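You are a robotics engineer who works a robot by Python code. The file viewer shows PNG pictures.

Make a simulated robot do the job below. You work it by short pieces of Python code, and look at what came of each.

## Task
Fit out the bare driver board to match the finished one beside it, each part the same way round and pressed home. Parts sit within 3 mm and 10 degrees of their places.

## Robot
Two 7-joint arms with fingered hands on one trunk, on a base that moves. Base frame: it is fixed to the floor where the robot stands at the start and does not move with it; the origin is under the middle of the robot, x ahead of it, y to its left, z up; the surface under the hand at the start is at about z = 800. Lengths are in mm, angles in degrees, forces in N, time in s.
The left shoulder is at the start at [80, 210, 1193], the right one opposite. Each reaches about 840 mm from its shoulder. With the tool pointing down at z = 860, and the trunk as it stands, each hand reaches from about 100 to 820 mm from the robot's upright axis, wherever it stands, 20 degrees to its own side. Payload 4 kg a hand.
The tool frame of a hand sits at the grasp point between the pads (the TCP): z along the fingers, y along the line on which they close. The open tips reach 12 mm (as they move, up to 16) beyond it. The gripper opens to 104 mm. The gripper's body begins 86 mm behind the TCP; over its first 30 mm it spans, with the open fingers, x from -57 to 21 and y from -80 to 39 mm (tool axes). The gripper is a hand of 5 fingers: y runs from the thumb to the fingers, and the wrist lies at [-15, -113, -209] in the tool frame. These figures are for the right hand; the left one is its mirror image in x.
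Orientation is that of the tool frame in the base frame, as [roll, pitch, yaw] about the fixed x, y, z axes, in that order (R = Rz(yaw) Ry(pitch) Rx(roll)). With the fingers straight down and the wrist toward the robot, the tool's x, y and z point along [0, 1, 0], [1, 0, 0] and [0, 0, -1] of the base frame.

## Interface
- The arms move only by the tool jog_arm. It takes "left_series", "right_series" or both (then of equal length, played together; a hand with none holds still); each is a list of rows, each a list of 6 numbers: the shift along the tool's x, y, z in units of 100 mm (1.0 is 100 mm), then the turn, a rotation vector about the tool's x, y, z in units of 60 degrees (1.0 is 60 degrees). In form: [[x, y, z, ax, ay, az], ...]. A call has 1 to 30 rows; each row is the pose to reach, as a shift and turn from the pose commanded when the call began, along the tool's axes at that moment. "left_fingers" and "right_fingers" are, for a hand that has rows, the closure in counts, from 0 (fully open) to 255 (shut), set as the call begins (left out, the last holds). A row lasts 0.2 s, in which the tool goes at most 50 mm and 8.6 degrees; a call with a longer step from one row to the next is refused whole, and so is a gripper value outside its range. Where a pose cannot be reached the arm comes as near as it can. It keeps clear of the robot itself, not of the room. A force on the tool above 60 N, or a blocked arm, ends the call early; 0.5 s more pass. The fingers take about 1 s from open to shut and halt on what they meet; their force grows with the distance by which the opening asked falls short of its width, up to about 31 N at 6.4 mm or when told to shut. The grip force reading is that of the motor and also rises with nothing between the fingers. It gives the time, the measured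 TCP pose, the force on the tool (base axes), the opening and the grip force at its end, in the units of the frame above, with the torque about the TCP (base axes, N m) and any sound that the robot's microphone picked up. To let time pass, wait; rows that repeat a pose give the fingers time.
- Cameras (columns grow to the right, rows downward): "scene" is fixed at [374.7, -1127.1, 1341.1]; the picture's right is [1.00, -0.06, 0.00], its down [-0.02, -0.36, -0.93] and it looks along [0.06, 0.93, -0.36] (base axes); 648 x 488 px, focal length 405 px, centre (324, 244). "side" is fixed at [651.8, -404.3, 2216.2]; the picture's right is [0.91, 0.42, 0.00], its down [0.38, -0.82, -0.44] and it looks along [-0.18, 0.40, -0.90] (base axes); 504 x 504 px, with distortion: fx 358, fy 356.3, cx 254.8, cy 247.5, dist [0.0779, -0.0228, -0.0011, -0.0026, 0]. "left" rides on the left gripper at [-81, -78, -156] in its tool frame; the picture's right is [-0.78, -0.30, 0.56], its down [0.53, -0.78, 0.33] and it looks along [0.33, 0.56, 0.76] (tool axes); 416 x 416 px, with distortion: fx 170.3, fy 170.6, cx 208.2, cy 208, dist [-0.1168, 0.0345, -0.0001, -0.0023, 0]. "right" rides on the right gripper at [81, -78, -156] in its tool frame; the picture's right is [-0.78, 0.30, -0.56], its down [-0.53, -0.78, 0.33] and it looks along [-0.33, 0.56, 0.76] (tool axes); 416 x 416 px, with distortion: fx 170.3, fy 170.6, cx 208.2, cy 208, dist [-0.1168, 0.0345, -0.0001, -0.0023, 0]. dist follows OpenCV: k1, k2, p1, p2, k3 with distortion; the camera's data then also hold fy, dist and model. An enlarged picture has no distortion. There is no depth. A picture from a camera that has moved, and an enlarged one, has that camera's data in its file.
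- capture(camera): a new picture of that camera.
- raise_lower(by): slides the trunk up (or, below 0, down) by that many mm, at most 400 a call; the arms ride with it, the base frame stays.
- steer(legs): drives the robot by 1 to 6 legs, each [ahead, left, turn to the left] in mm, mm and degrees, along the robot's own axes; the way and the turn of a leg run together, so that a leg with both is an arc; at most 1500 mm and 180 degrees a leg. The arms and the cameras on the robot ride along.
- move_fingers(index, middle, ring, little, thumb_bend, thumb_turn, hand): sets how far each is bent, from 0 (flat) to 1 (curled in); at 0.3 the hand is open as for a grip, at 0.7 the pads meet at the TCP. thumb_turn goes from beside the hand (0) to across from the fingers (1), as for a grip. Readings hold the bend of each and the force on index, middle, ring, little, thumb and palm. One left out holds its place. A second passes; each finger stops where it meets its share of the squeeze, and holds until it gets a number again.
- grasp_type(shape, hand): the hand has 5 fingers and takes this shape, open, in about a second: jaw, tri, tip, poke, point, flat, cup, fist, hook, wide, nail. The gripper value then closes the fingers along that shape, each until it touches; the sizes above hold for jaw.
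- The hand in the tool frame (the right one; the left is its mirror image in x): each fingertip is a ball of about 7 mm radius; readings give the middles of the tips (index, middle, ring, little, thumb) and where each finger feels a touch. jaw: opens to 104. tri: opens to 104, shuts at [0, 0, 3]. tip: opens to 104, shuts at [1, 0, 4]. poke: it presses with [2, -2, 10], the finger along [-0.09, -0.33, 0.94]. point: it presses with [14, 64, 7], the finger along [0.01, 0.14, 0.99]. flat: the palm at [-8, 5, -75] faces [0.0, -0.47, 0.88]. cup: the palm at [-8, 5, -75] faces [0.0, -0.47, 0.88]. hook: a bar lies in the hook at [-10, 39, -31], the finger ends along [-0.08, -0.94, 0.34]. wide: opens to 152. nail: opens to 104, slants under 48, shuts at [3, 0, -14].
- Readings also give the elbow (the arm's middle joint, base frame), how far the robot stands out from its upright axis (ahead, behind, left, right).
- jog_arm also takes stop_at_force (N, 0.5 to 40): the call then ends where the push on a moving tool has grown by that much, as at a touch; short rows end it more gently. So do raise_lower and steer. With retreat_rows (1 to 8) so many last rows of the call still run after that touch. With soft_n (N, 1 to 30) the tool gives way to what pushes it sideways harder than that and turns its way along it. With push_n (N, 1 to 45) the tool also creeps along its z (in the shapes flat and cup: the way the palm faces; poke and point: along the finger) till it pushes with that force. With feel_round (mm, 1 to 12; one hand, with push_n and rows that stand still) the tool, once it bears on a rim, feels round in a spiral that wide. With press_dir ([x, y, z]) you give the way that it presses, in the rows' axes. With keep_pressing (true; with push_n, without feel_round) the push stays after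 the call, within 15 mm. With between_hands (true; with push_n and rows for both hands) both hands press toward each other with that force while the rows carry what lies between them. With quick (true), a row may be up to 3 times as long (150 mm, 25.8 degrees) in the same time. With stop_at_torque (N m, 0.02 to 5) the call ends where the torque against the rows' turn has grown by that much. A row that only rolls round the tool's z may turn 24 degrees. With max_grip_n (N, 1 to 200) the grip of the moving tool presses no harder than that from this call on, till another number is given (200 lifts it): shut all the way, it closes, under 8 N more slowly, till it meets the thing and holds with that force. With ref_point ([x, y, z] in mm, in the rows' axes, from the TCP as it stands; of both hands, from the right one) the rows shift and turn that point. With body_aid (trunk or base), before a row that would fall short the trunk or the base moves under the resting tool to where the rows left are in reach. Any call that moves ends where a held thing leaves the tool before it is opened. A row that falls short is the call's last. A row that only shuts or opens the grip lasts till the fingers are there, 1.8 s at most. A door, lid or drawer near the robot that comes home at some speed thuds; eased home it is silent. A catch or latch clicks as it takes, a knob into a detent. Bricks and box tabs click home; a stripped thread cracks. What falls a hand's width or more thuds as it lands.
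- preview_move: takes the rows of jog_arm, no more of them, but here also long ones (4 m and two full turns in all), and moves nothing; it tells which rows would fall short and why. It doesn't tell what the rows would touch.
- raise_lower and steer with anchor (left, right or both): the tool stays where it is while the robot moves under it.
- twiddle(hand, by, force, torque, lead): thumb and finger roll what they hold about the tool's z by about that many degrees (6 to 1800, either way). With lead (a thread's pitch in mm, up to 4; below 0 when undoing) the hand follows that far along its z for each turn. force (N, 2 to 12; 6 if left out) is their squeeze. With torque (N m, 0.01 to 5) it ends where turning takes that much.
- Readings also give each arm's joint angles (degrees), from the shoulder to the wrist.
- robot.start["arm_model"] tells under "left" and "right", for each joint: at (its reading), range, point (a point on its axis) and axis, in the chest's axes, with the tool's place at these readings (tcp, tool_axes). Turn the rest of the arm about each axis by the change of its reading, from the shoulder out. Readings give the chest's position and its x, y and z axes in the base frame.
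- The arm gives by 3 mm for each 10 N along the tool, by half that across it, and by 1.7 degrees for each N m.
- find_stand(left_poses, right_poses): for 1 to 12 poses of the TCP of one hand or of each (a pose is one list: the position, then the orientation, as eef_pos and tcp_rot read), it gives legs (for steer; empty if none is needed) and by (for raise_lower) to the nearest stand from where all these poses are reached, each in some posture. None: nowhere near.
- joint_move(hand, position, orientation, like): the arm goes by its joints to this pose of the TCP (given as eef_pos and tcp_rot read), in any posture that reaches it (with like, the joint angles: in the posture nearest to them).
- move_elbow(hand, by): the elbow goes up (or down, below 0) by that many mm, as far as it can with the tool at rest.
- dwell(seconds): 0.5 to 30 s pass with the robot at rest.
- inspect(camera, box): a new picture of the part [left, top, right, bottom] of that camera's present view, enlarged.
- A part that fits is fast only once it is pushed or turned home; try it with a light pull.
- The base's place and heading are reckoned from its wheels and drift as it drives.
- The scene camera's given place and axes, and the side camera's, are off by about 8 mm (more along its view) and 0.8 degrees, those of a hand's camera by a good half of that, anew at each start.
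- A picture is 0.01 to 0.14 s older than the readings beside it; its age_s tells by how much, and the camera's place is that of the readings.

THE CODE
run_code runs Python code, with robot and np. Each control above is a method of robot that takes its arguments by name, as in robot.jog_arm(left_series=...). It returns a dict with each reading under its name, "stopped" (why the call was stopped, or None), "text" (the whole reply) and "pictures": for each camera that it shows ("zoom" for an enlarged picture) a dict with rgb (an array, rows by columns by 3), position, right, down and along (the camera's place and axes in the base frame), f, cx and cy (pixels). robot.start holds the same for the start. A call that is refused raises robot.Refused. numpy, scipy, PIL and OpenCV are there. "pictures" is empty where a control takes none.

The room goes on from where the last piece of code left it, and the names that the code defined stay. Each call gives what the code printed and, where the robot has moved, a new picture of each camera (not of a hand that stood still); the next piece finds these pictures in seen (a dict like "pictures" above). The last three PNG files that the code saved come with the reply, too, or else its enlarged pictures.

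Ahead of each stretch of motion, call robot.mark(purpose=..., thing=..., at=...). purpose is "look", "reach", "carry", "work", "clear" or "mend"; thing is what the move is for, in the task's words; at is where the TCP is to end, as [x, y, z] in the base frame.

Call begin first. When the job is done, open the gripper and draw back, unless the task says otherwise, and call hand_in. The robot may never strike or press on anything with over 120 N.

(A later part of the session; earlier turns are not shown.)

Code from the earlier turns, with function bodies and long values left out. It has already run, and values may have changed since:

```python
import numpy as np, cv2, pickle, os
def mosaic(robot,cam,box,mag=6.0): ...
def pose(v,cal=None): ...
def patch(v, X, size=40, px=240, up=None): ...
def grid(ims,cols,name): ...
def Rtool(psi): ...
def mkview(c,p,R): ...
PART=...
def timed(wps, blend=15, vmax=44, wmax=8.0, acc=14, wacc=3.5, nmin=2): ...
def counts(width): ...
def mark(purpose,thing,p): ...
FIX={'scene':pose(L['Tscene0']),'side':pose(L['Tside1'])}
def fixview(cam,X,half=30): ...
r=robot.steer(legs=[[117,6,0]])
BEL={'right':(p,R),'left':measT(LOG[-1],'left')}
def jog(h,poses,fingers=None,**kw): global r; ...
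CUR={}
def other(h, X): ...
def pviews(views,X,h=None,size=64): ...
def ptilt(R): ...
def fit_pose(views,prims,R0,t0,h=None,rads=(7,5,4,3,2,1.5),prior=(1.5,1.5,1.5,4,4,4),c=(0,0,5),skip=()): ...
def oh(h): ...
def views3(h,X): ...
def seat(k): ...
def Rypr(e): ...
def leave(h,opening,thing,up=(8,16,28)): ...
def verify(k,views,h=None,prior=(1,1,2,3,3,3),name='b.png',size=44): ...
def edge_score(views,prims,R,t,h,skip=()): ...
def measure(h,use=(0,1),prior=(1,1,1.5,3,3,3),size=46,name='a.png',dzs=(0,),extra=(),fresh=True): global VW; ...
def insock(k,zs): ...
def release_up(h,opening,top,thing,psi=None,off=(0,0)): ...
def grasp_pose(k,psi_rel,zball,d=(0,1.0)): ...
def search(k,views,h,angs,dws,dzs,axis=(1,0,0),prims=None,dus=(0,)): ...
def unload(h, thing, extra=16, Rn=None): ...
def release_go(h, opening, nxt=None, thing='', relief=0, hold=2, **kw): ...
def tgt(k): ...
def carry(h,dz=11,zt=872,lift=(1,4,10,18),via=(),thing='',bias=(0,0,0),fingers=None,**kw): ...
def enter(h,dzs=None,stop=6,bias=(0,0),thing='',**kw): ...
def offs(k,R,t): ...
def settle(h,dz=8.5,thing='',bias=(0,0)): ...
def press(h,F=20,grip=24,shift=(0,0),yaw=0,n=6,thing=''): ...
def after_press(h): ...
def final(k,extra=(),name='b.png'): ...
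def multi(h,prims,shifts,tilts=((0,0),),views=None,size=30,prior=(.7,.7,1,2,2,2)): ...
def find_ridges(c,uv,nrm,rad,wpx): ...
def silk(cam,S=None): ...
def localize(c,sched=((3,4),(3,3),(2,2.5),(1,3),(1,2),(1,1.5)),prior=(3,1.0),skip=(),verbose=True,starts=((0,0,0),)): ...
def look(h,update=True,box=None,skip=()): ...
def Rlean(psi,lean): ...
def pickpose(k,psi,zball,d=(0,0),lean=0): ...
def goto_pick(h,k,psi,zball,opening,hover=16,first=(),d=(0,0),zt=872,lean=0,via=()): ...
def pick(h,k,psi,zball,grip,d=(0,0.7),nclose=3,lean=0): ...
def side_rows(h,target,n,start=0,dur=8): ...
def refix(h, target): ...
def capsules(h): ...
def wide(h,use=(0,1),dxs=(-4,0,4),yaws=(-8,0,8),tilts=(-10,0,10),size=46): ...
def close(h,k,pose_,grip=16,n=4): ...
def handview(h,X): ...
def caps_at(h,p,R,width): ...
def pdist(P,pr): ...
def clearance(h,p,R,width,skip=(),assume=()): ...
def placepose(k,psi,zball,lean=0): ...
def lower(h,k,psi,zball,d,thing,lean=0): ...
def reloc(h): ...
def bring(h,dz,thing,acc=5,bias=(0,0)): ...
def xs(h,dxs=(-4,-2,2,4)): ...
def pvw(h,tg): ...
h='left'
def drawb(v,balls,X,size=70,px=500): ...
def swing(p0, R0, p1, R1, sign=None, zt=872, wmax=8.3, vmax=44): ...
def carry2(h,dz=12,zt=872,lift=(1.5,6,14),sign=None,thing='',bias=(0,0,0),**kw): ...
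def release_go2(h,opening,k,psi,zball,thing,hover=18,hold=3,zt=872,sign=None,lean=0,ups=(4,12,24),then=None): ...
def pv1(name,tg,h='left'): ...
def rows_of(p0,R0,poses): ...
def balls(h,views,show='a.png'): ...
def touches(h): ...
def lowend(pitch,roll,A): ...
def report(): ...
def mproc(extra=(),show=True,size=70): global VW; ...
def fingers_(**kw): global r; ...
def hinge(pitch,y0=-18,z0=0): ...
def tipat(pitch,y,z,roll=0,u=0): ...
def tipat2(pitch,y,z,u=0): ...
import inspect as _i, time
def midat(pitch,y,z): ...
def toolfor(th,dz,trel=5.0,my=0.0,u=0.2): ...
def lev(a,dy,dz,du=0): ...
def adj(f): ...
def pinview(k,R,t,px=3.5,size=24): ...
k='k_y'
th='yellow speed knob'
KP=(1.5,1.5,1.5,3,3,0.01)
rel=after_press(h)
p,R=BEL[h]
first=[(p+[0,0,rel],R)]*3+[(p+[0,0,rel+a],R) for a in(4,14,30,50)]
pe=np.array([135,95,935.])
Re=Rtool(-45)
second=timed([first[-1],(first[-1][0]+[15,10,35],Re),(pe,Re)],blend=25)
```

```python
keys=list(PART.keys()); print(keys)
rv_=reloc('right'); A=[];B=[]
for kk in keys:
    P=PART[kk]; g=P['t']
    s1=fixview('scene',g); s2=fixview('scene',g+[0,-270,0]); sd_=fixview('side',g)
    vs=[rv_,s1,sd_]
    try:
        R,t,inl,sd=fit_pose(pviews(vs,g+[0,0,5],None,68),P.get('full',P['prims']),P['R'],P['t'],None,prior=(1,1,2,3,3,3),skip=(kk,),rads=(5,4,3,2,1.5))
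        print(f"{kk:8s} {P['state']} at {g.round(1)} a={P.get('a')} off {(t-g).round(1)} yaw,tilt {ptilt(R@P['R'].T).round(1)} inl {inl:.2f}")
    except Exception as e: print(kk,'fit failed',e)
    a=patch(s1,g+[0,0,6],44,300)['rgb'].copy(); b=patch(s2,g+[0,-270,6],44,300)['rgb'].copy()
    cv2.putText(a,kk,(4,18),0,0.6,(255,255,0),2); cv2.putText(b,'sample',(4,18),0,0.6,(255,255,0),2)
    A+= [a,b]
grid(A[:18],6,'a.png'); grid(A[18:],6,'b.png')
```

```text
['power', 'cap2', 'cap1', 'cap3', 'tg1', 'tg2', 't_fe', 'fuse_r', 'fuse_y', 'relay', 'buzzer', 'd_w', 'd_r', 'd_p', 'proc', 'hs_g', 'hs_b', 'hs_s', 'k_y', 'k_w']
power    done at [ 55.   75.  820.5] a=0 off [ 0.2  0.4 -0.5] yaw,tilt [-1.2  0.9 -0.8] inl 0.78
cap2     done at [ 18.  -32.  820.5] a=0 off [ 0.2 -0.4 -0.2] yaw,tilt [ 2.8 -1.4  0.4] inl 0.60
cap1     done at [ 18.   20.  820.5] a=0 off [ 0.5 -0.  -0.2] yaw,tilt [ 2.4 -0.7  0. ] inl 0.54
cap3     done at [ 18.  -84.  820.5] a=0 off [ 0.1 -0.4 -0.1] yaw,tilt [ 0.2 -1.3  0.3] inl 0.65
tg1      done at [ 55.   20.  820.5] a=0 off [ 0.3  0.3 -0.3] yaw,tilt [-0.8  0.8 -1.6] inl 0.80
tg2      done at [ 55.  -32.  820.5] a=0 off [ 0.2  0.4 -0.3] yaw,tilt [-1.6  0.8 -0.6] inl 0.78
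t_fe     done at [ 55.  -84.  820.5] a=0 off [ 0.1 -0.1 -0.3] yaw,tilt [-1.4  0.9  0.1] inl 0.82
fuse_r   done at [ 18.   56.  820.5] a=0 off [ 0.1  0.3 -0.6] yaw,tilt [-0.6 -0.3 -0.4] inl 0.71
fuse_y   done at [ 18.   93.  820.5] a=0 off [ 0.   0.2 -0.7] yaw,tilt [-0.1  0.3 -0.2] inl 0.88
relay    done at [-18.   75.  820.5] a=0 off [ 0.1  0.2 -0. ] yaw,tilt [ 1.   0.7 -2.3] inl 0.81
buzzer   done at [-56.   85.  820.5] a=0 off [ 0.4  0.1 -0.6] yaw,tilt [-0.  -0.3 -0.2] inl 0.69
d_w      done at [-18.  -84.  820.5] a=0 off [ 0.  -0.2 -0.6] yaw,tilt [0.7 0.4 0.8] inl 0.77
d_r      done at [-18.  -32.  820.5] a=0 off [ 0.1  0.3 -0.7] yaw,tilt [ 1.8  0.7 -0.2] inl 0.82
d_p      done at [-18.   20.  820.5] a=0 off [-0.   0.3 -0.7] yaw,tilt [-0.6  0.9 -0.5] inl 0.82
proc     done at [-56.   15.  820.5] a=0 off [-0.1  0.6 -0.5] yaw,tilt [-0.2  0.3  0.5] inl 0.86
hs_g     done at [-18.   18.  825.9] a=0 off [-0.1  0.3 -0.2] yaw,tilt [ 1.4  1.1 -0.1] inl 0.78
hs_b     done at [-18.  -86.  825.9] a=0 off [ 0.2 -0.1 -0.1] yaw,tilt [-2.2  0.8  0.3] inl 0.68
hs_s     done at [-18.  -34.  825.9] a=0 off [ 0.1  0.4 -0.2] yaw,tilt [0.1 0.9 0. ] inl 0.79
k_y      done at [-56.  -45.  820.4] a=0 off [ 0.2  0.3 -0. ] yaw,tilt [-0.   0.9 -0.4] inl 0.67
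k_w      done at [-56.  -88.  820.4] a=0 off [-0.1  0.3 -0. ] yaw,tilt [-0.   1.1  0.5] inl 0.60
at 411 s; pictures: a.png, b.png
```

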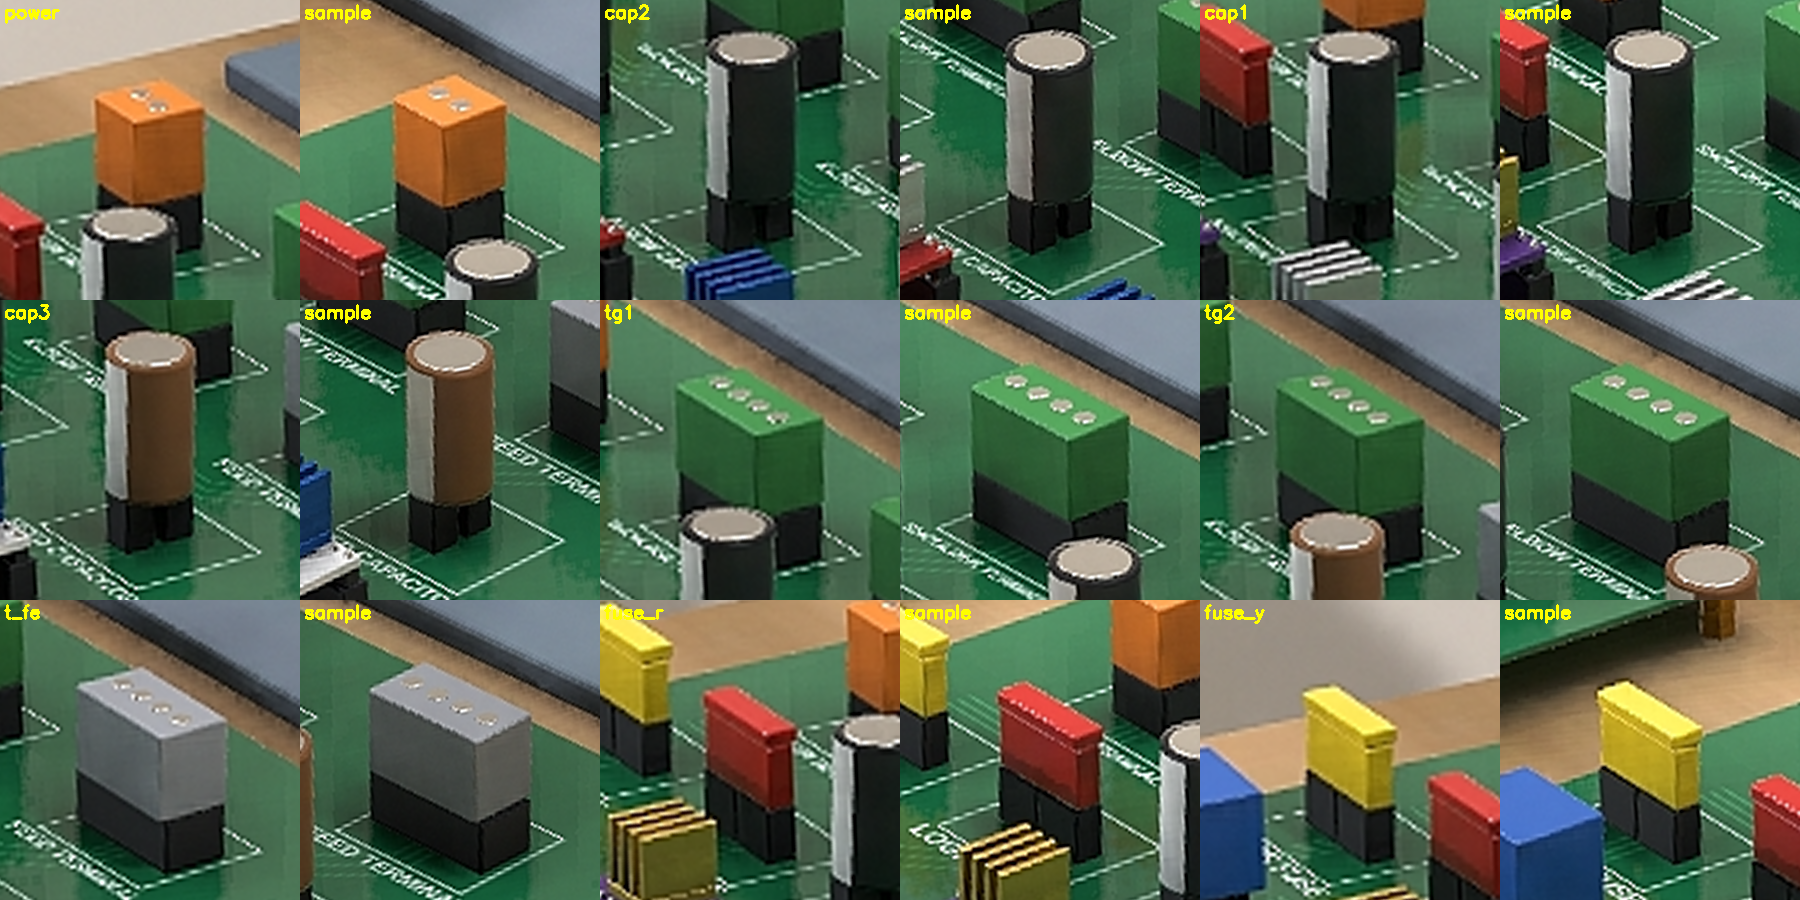

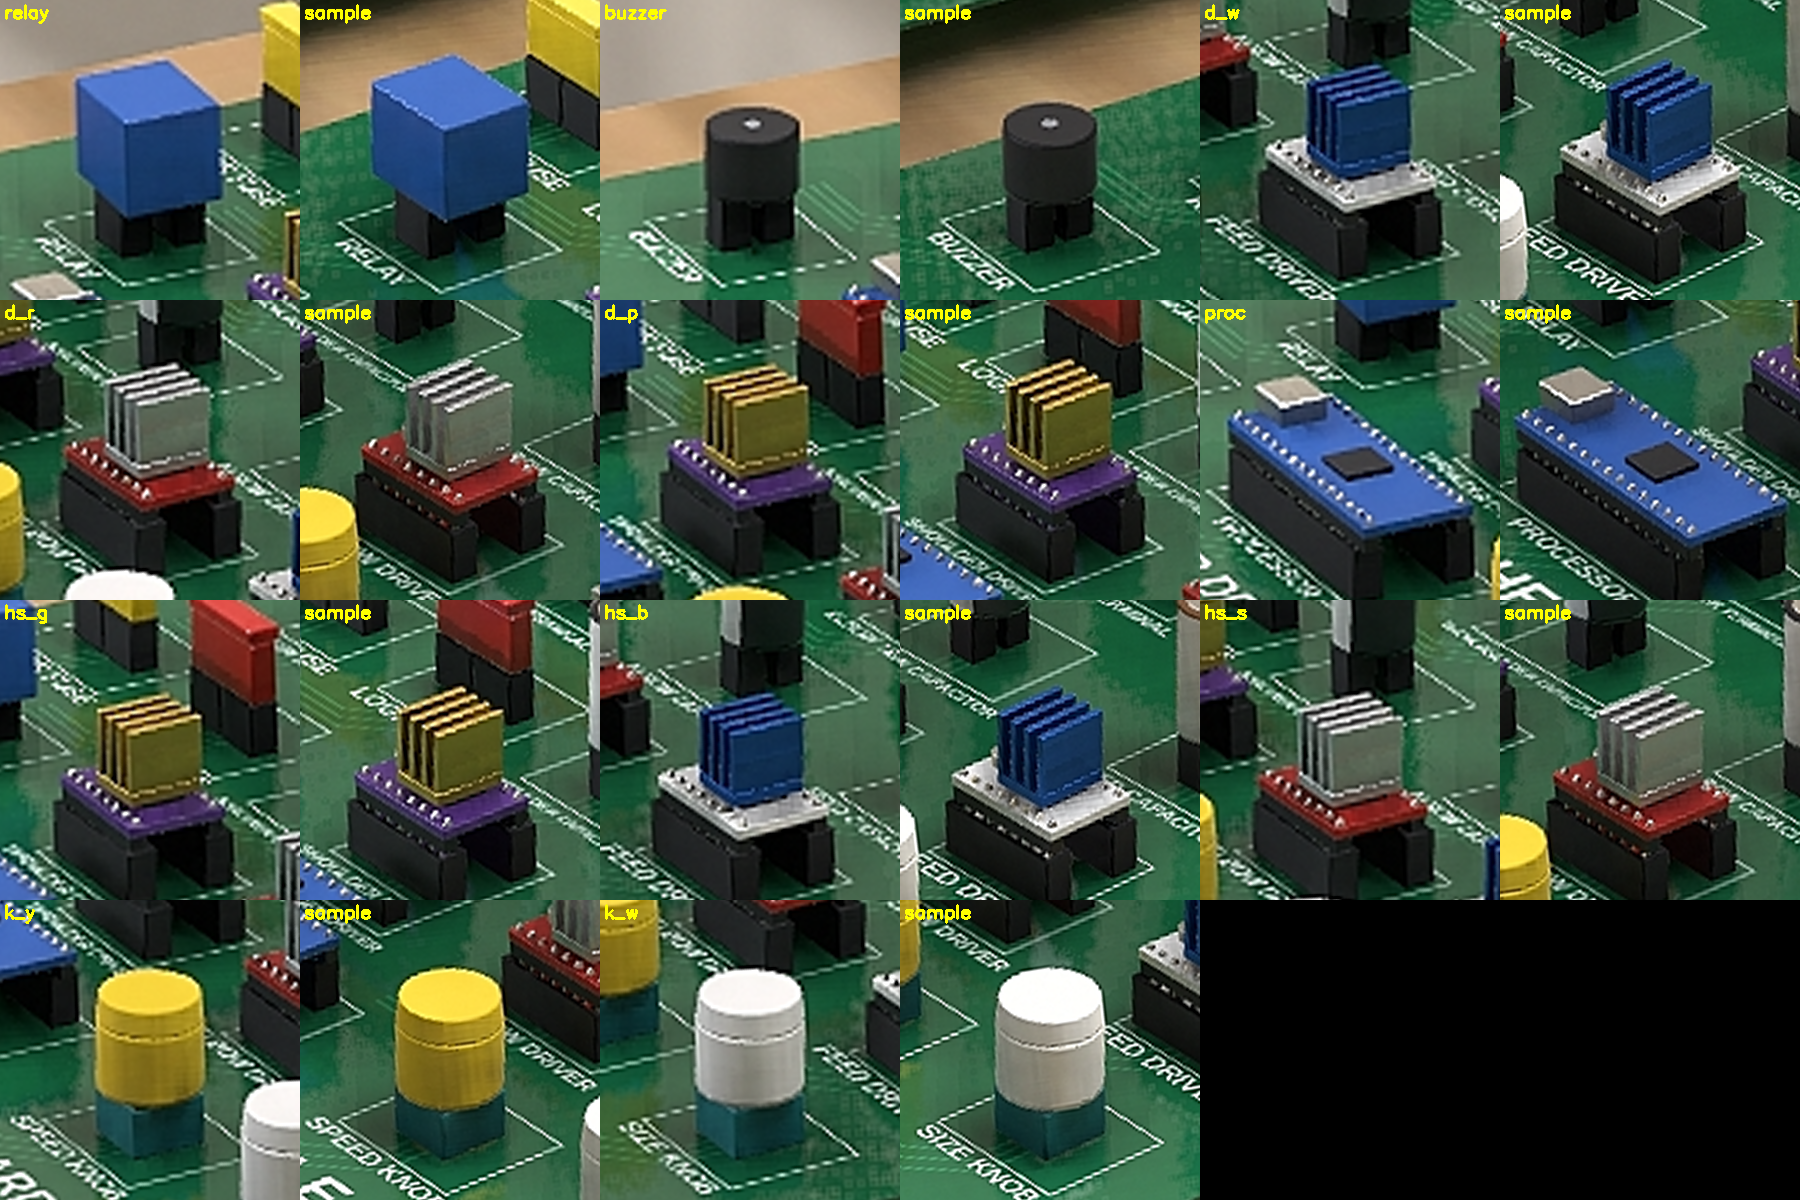

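```python
print('relay stored',ptilt(PART['relay']['R']).round(1))
lv=mkview(mosaic(robot,'left',[270,0,416,345]),*pose(CUR['left']))
rv2=mkview(mosaic(robot,'right',[150,100,416,416]),*FIX['right'])
a=patch(lv,[0,0,822],260,900); b=patch(lv,[0,-270,822],220,900); grid([a,b],2,'a.png')
A=[]
for kk in('power','tg1','tg2','t_fe','d_p','d_r','d_w','relay','buzzer'):
    g=PART[kk]['t']
    A+=[patch(rv2,g+[0,0,6],44,300)['rgb'],patch(rv2,g+[0,-270,6],44,300)['rgb']]
grid(A,6,'b.png')
s1=fixview('side',np.array([0,0,820.]),130); s2=fixview('side',np.array([0,-270,820.]),130)
grid([patch(s1,[0,0,820],260,900,up=[1,0,0]),patch(s2,[0,-270,820],260,900,up=[1,0,0])],2,'c.png')
```

```text
relay stored [-4.8  0.   0. ]
at 440 s; pictures: a.png, b.png, c.png
```

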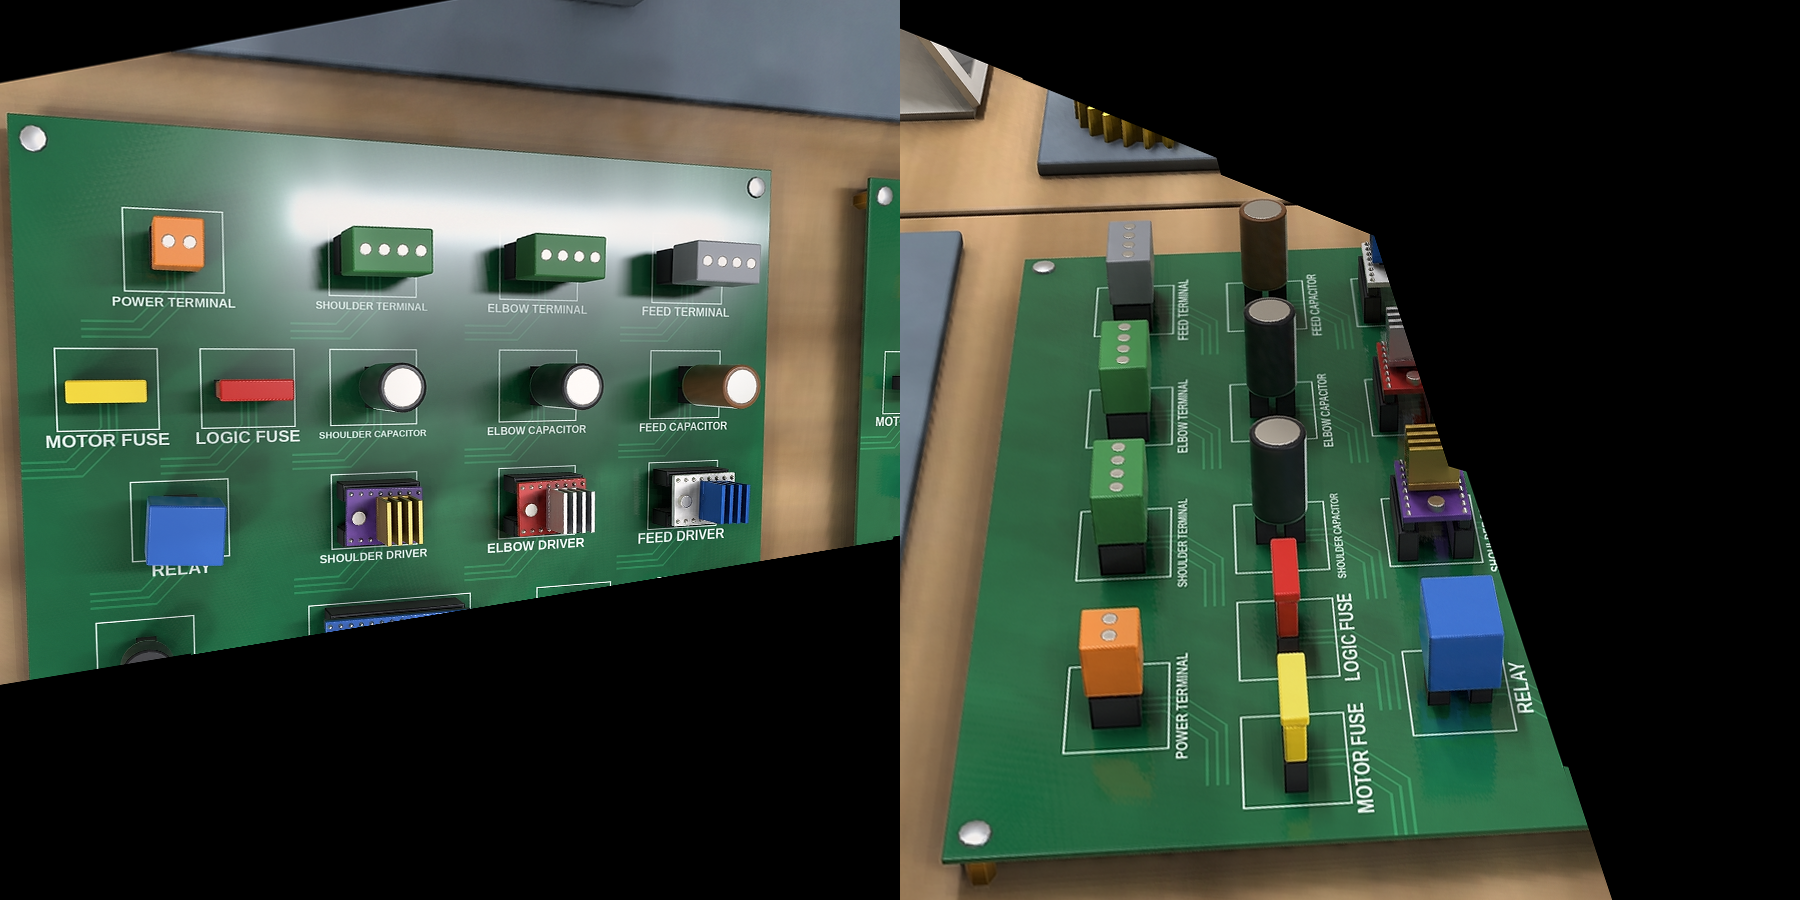

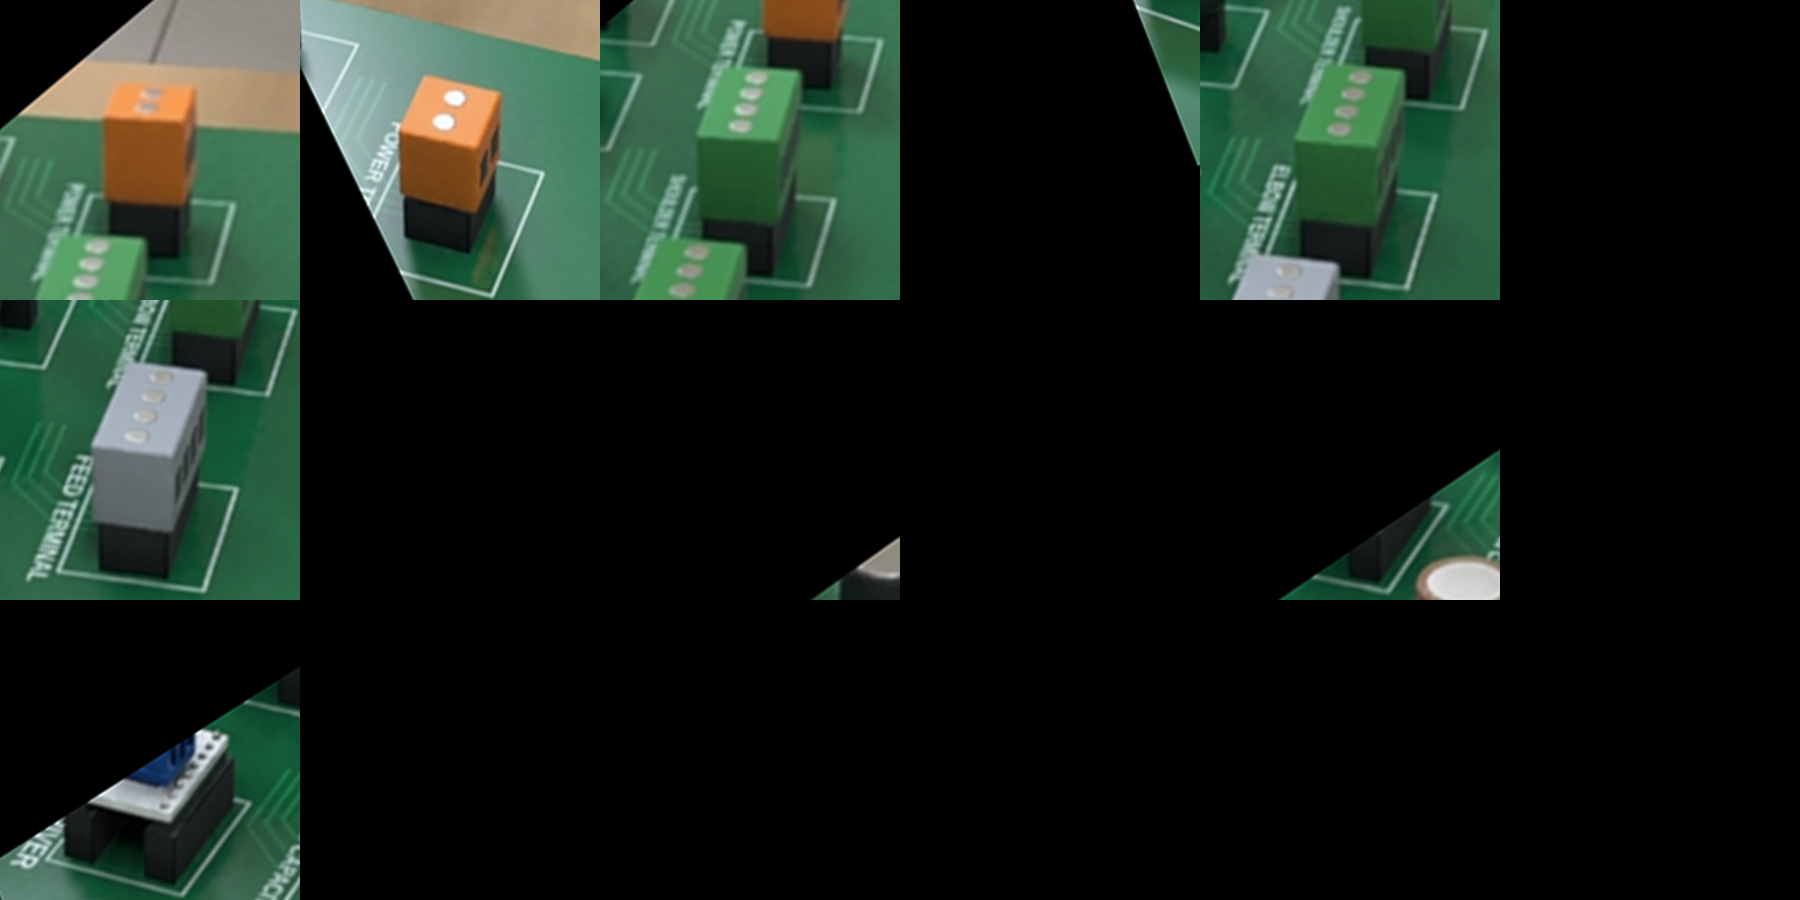

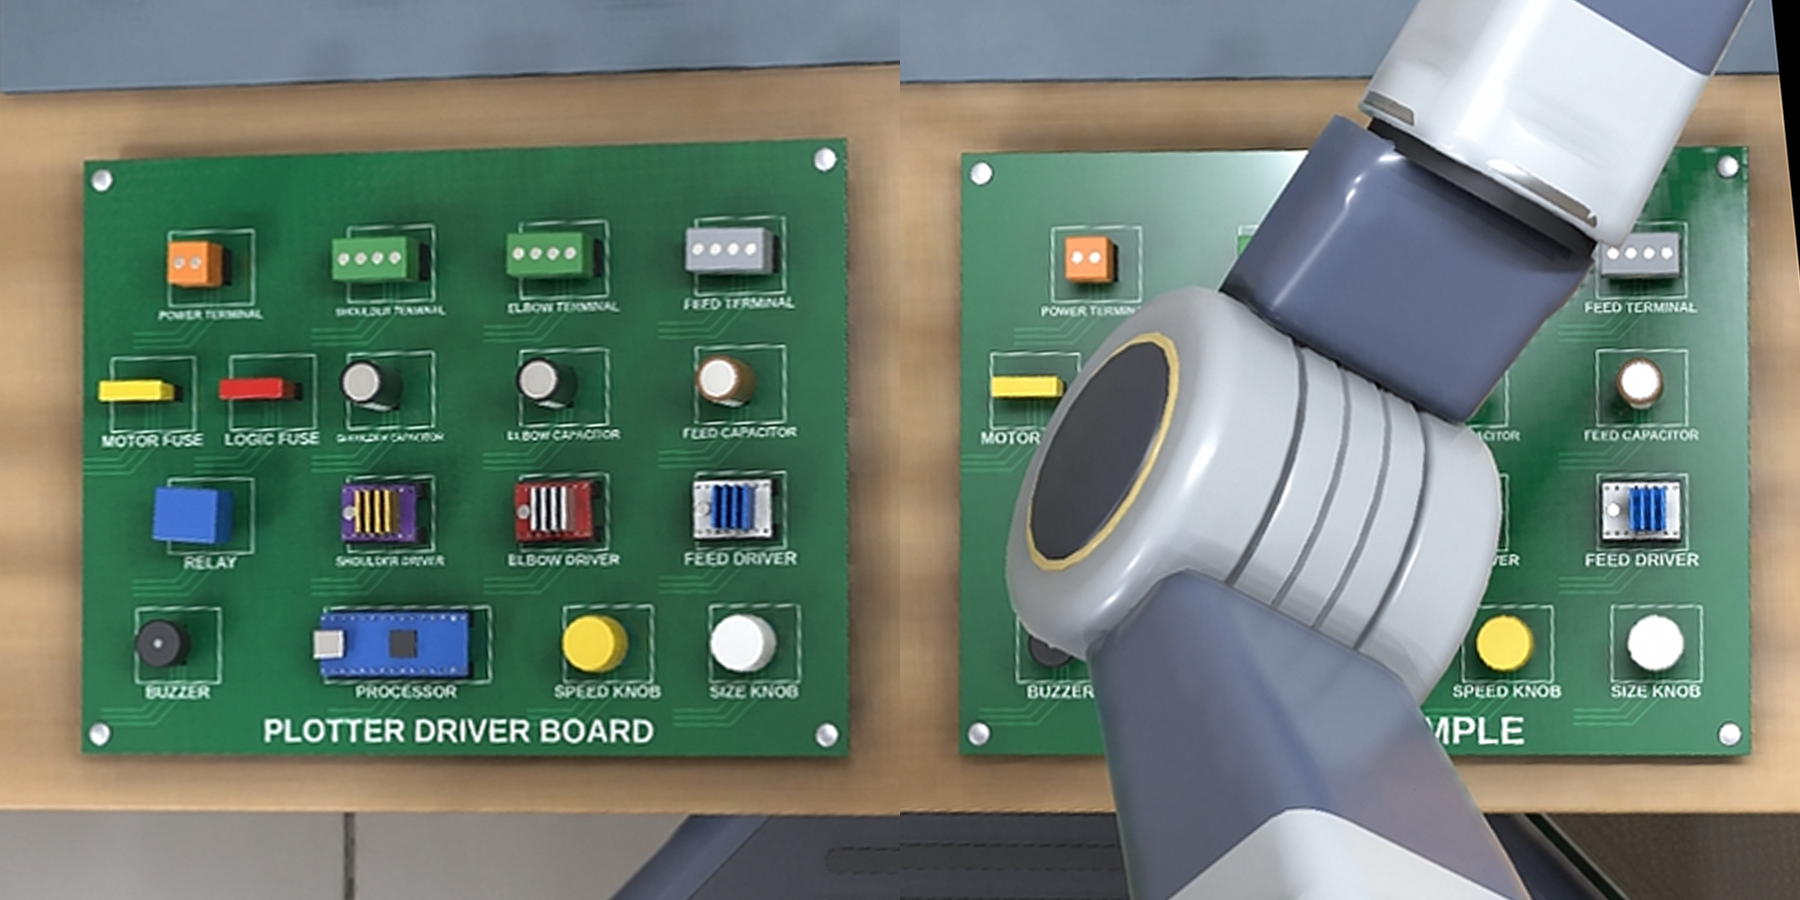

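```python
qs=[]
for i in range(4):
    q=robot.capture(camera='side'); qs.append(q)
    print(q.get('time'),q.get('left_eef_pos'),q.get('left_gripper_width'),q.get('left_bend'),q.get('left_force'),q.get('right_eef_pos'),q.get('right_gripper_width'),q.get('heard'))
    time.sleep(1)
print(qs[-1]['text'][:900])
a=robot.capture(camera='scene')['pictures']['scene']['rgb']; time.sleep(2); b=robot.capture(camera='scene')['pictures']['scene']['rgb']
def df(a,b):
    d=np.abs(cv2.GaussianBlur(a.astype(np.float32),(3,3),0)-cv2.GaussianBlur(b.astype(np.float32),(3,3),0)).max(2); return d
d1=df(a,b); d0=df(seen['scene']['rgb'],b); d2=df(seen['side']['rgb'],qs[-1]['pictures']['side']['rgb'])
for d in(d1,d0,d2): print(d.max().round(1),np.percentile(d,99.9).round(1),np.unravel_index(d.argmax(),d.shape))
```

```text
None None None None None None None None
None None None None None None None None
None None None None None None None None
None None None None None None None None
taken
29.4 2.2 (np.int64(205), np.int64(583))
29.8 2.2 (np.int64(205), np.int64(583))
4.4 2.0 (np.int64(250), np.int64(289))
at 450 s; pictures: none, as the robot has not moved
```

```python
print([(int((d>8).sum()), np.argwhere(d>8)[:12].tolist()) for d in(d1,d0)])
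z1=robot.inspect(camera='scene',box=[480,160,620,300])['pictures']['zoom']['rgb']
q=robot.dwell(seconds=0.5); print(q['text'])
z2=robot.inspect(camera='scene',box=[480,160,620,300])['pictures']['zoom']['rgb']
grid([z1,z2,np.repeat(np.clip(df(z1,z2)*6,0,255).astype(np.uint8)[...,None],3,2)],3,'a.png')
```

```text
[(22, [[87, 274], [184, 578], [185, 577], [185, 578], [185, 579], [186, 578], [192, 589], [195, 587], [196, 575], [200, 293], [203, 538], [204, 537]]), (29, [[160, 364], [165, 335], [165, 336], [166, 336], [184, 578], [185, 577], [185, 578], [185, 579], [186, 578], [192, 589], [195, 587], [196, 575]])]
time: 453.3
left_eef_pos: [697.8, 108.4, 937.3]
left_tcp_rot: [179.5, -0.1, 63.8]
left_force: [-0.5, 0.8, 0.5]
left_mean force: [0.04, -0.33, 0.2]
left_wrist_torque: [0.01, 0.0, -0.04]
left_gripper_width: 98.2
left_gripper_force: 0.0
left_shape: tip
left_bend: [0.3, 0.93, 0.95, 0.96, 0.35, 0.97]
left_finger forces: [0.0, 0.0, 0.0, 0.1, 0.1, 0.0]
left_fingertips: [[-0.2, 59.4, 1.7], [8.2, -3.7, -47.1], [25.2, -6.7, -55.1], [36.4, -8.2, -62.1], [0.2, -58.8, 1.1]]
left_joint angles: [18.2, 7.9, 0.7, 104.9, 33.1, -93.2, -56.0]
left_elbow: [385.2, 9.3, 1013.8]
right_eef_pos: [880.3, -259.9, 899.5]
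right_tcp_rot: [179.8, -0.1, -151.3]
right_force: [-0.2, -0.2, 0.0]
right_mean force: [-0.02, 0.24, -0.07]
right_wrist_torque: [0.01, -0.01, 0.03]
right_gripper_width: 25.5
right_gripper_force: 0.1
right_shape: tip
right_bend: [0.6, 0.93, 0.95, 0.96, 0.61, 1.0]
right_finger forces: [0.0, 0.1, 0.0, 0.1, 0.1, 0.1]
right_fingertips: [[0.7, 19.2, 4.3], [-8.3, -4.2, -48.0], [-25.1, -7.5, -55.1], [-35.9, -8.6, -62.2], [-0.2, -20.2, 2.8]]
right_joint angles: [-13.3, 41.6, 49.0, 62.9, 1.1, -114.6, -121.5]
right_elbow: [653.2, -291.1, 1077.7]
trunk travel left (down, up): [-688.0, 152.0]
robot x, y, heading: [355.9, -227.9, 18.5]
stands out: [570.0, 270.0, 359.0, 362.0]
chest position: [361.1, -227.1, 1312.6]
chest axes: [[0.948, 0.3183, -0.0024], [-0.3183, 0.948, -0.0002], [0.0022, 0.0009, 1.0]]
at 454 s; pictures: scene, side, a.png
```

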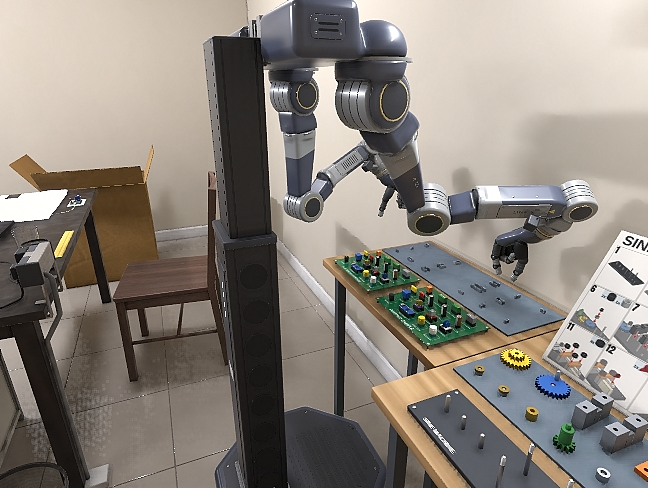

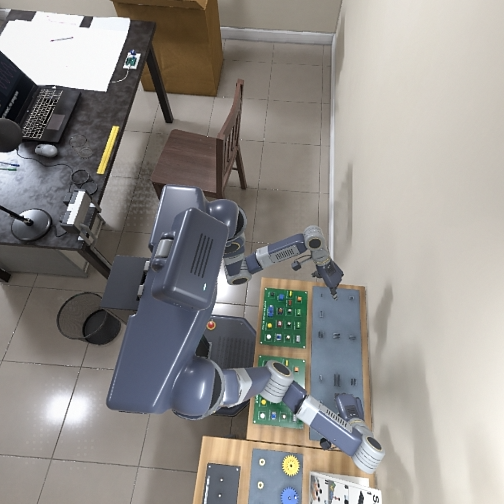

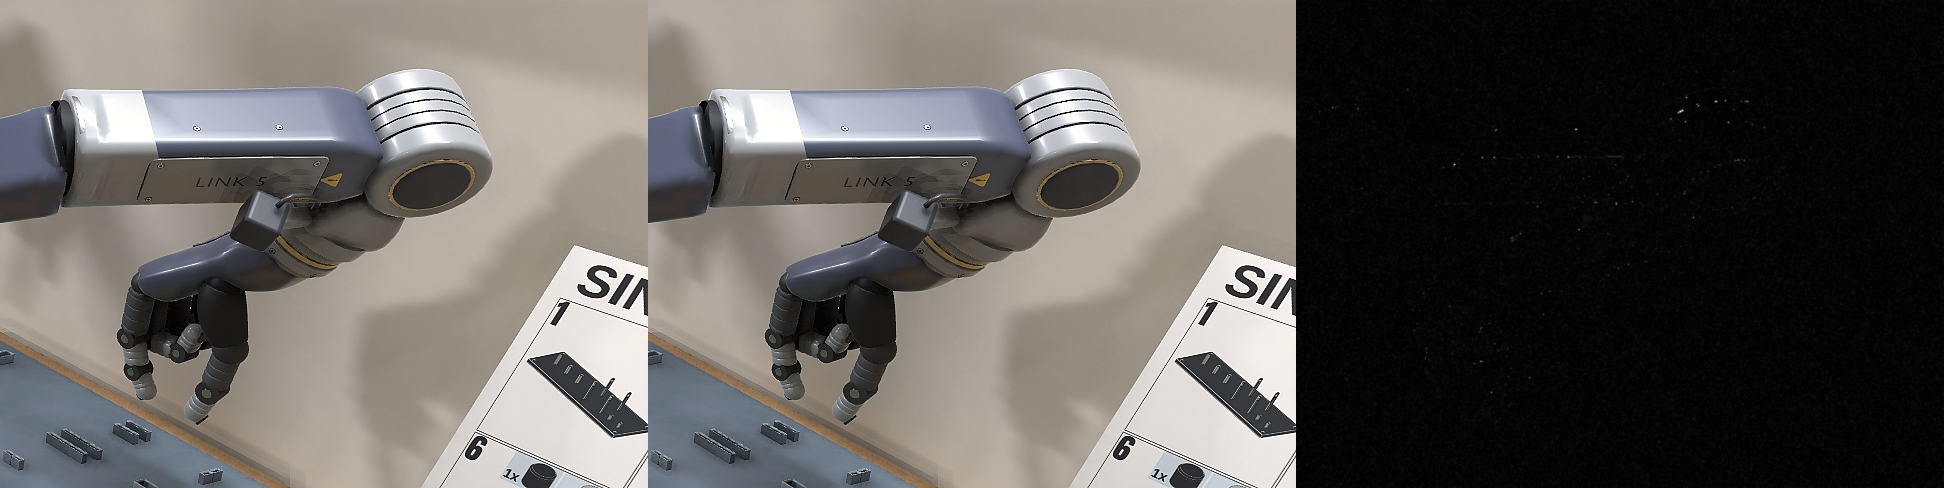

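Request:
hand_in()

```text
Handed in.
```

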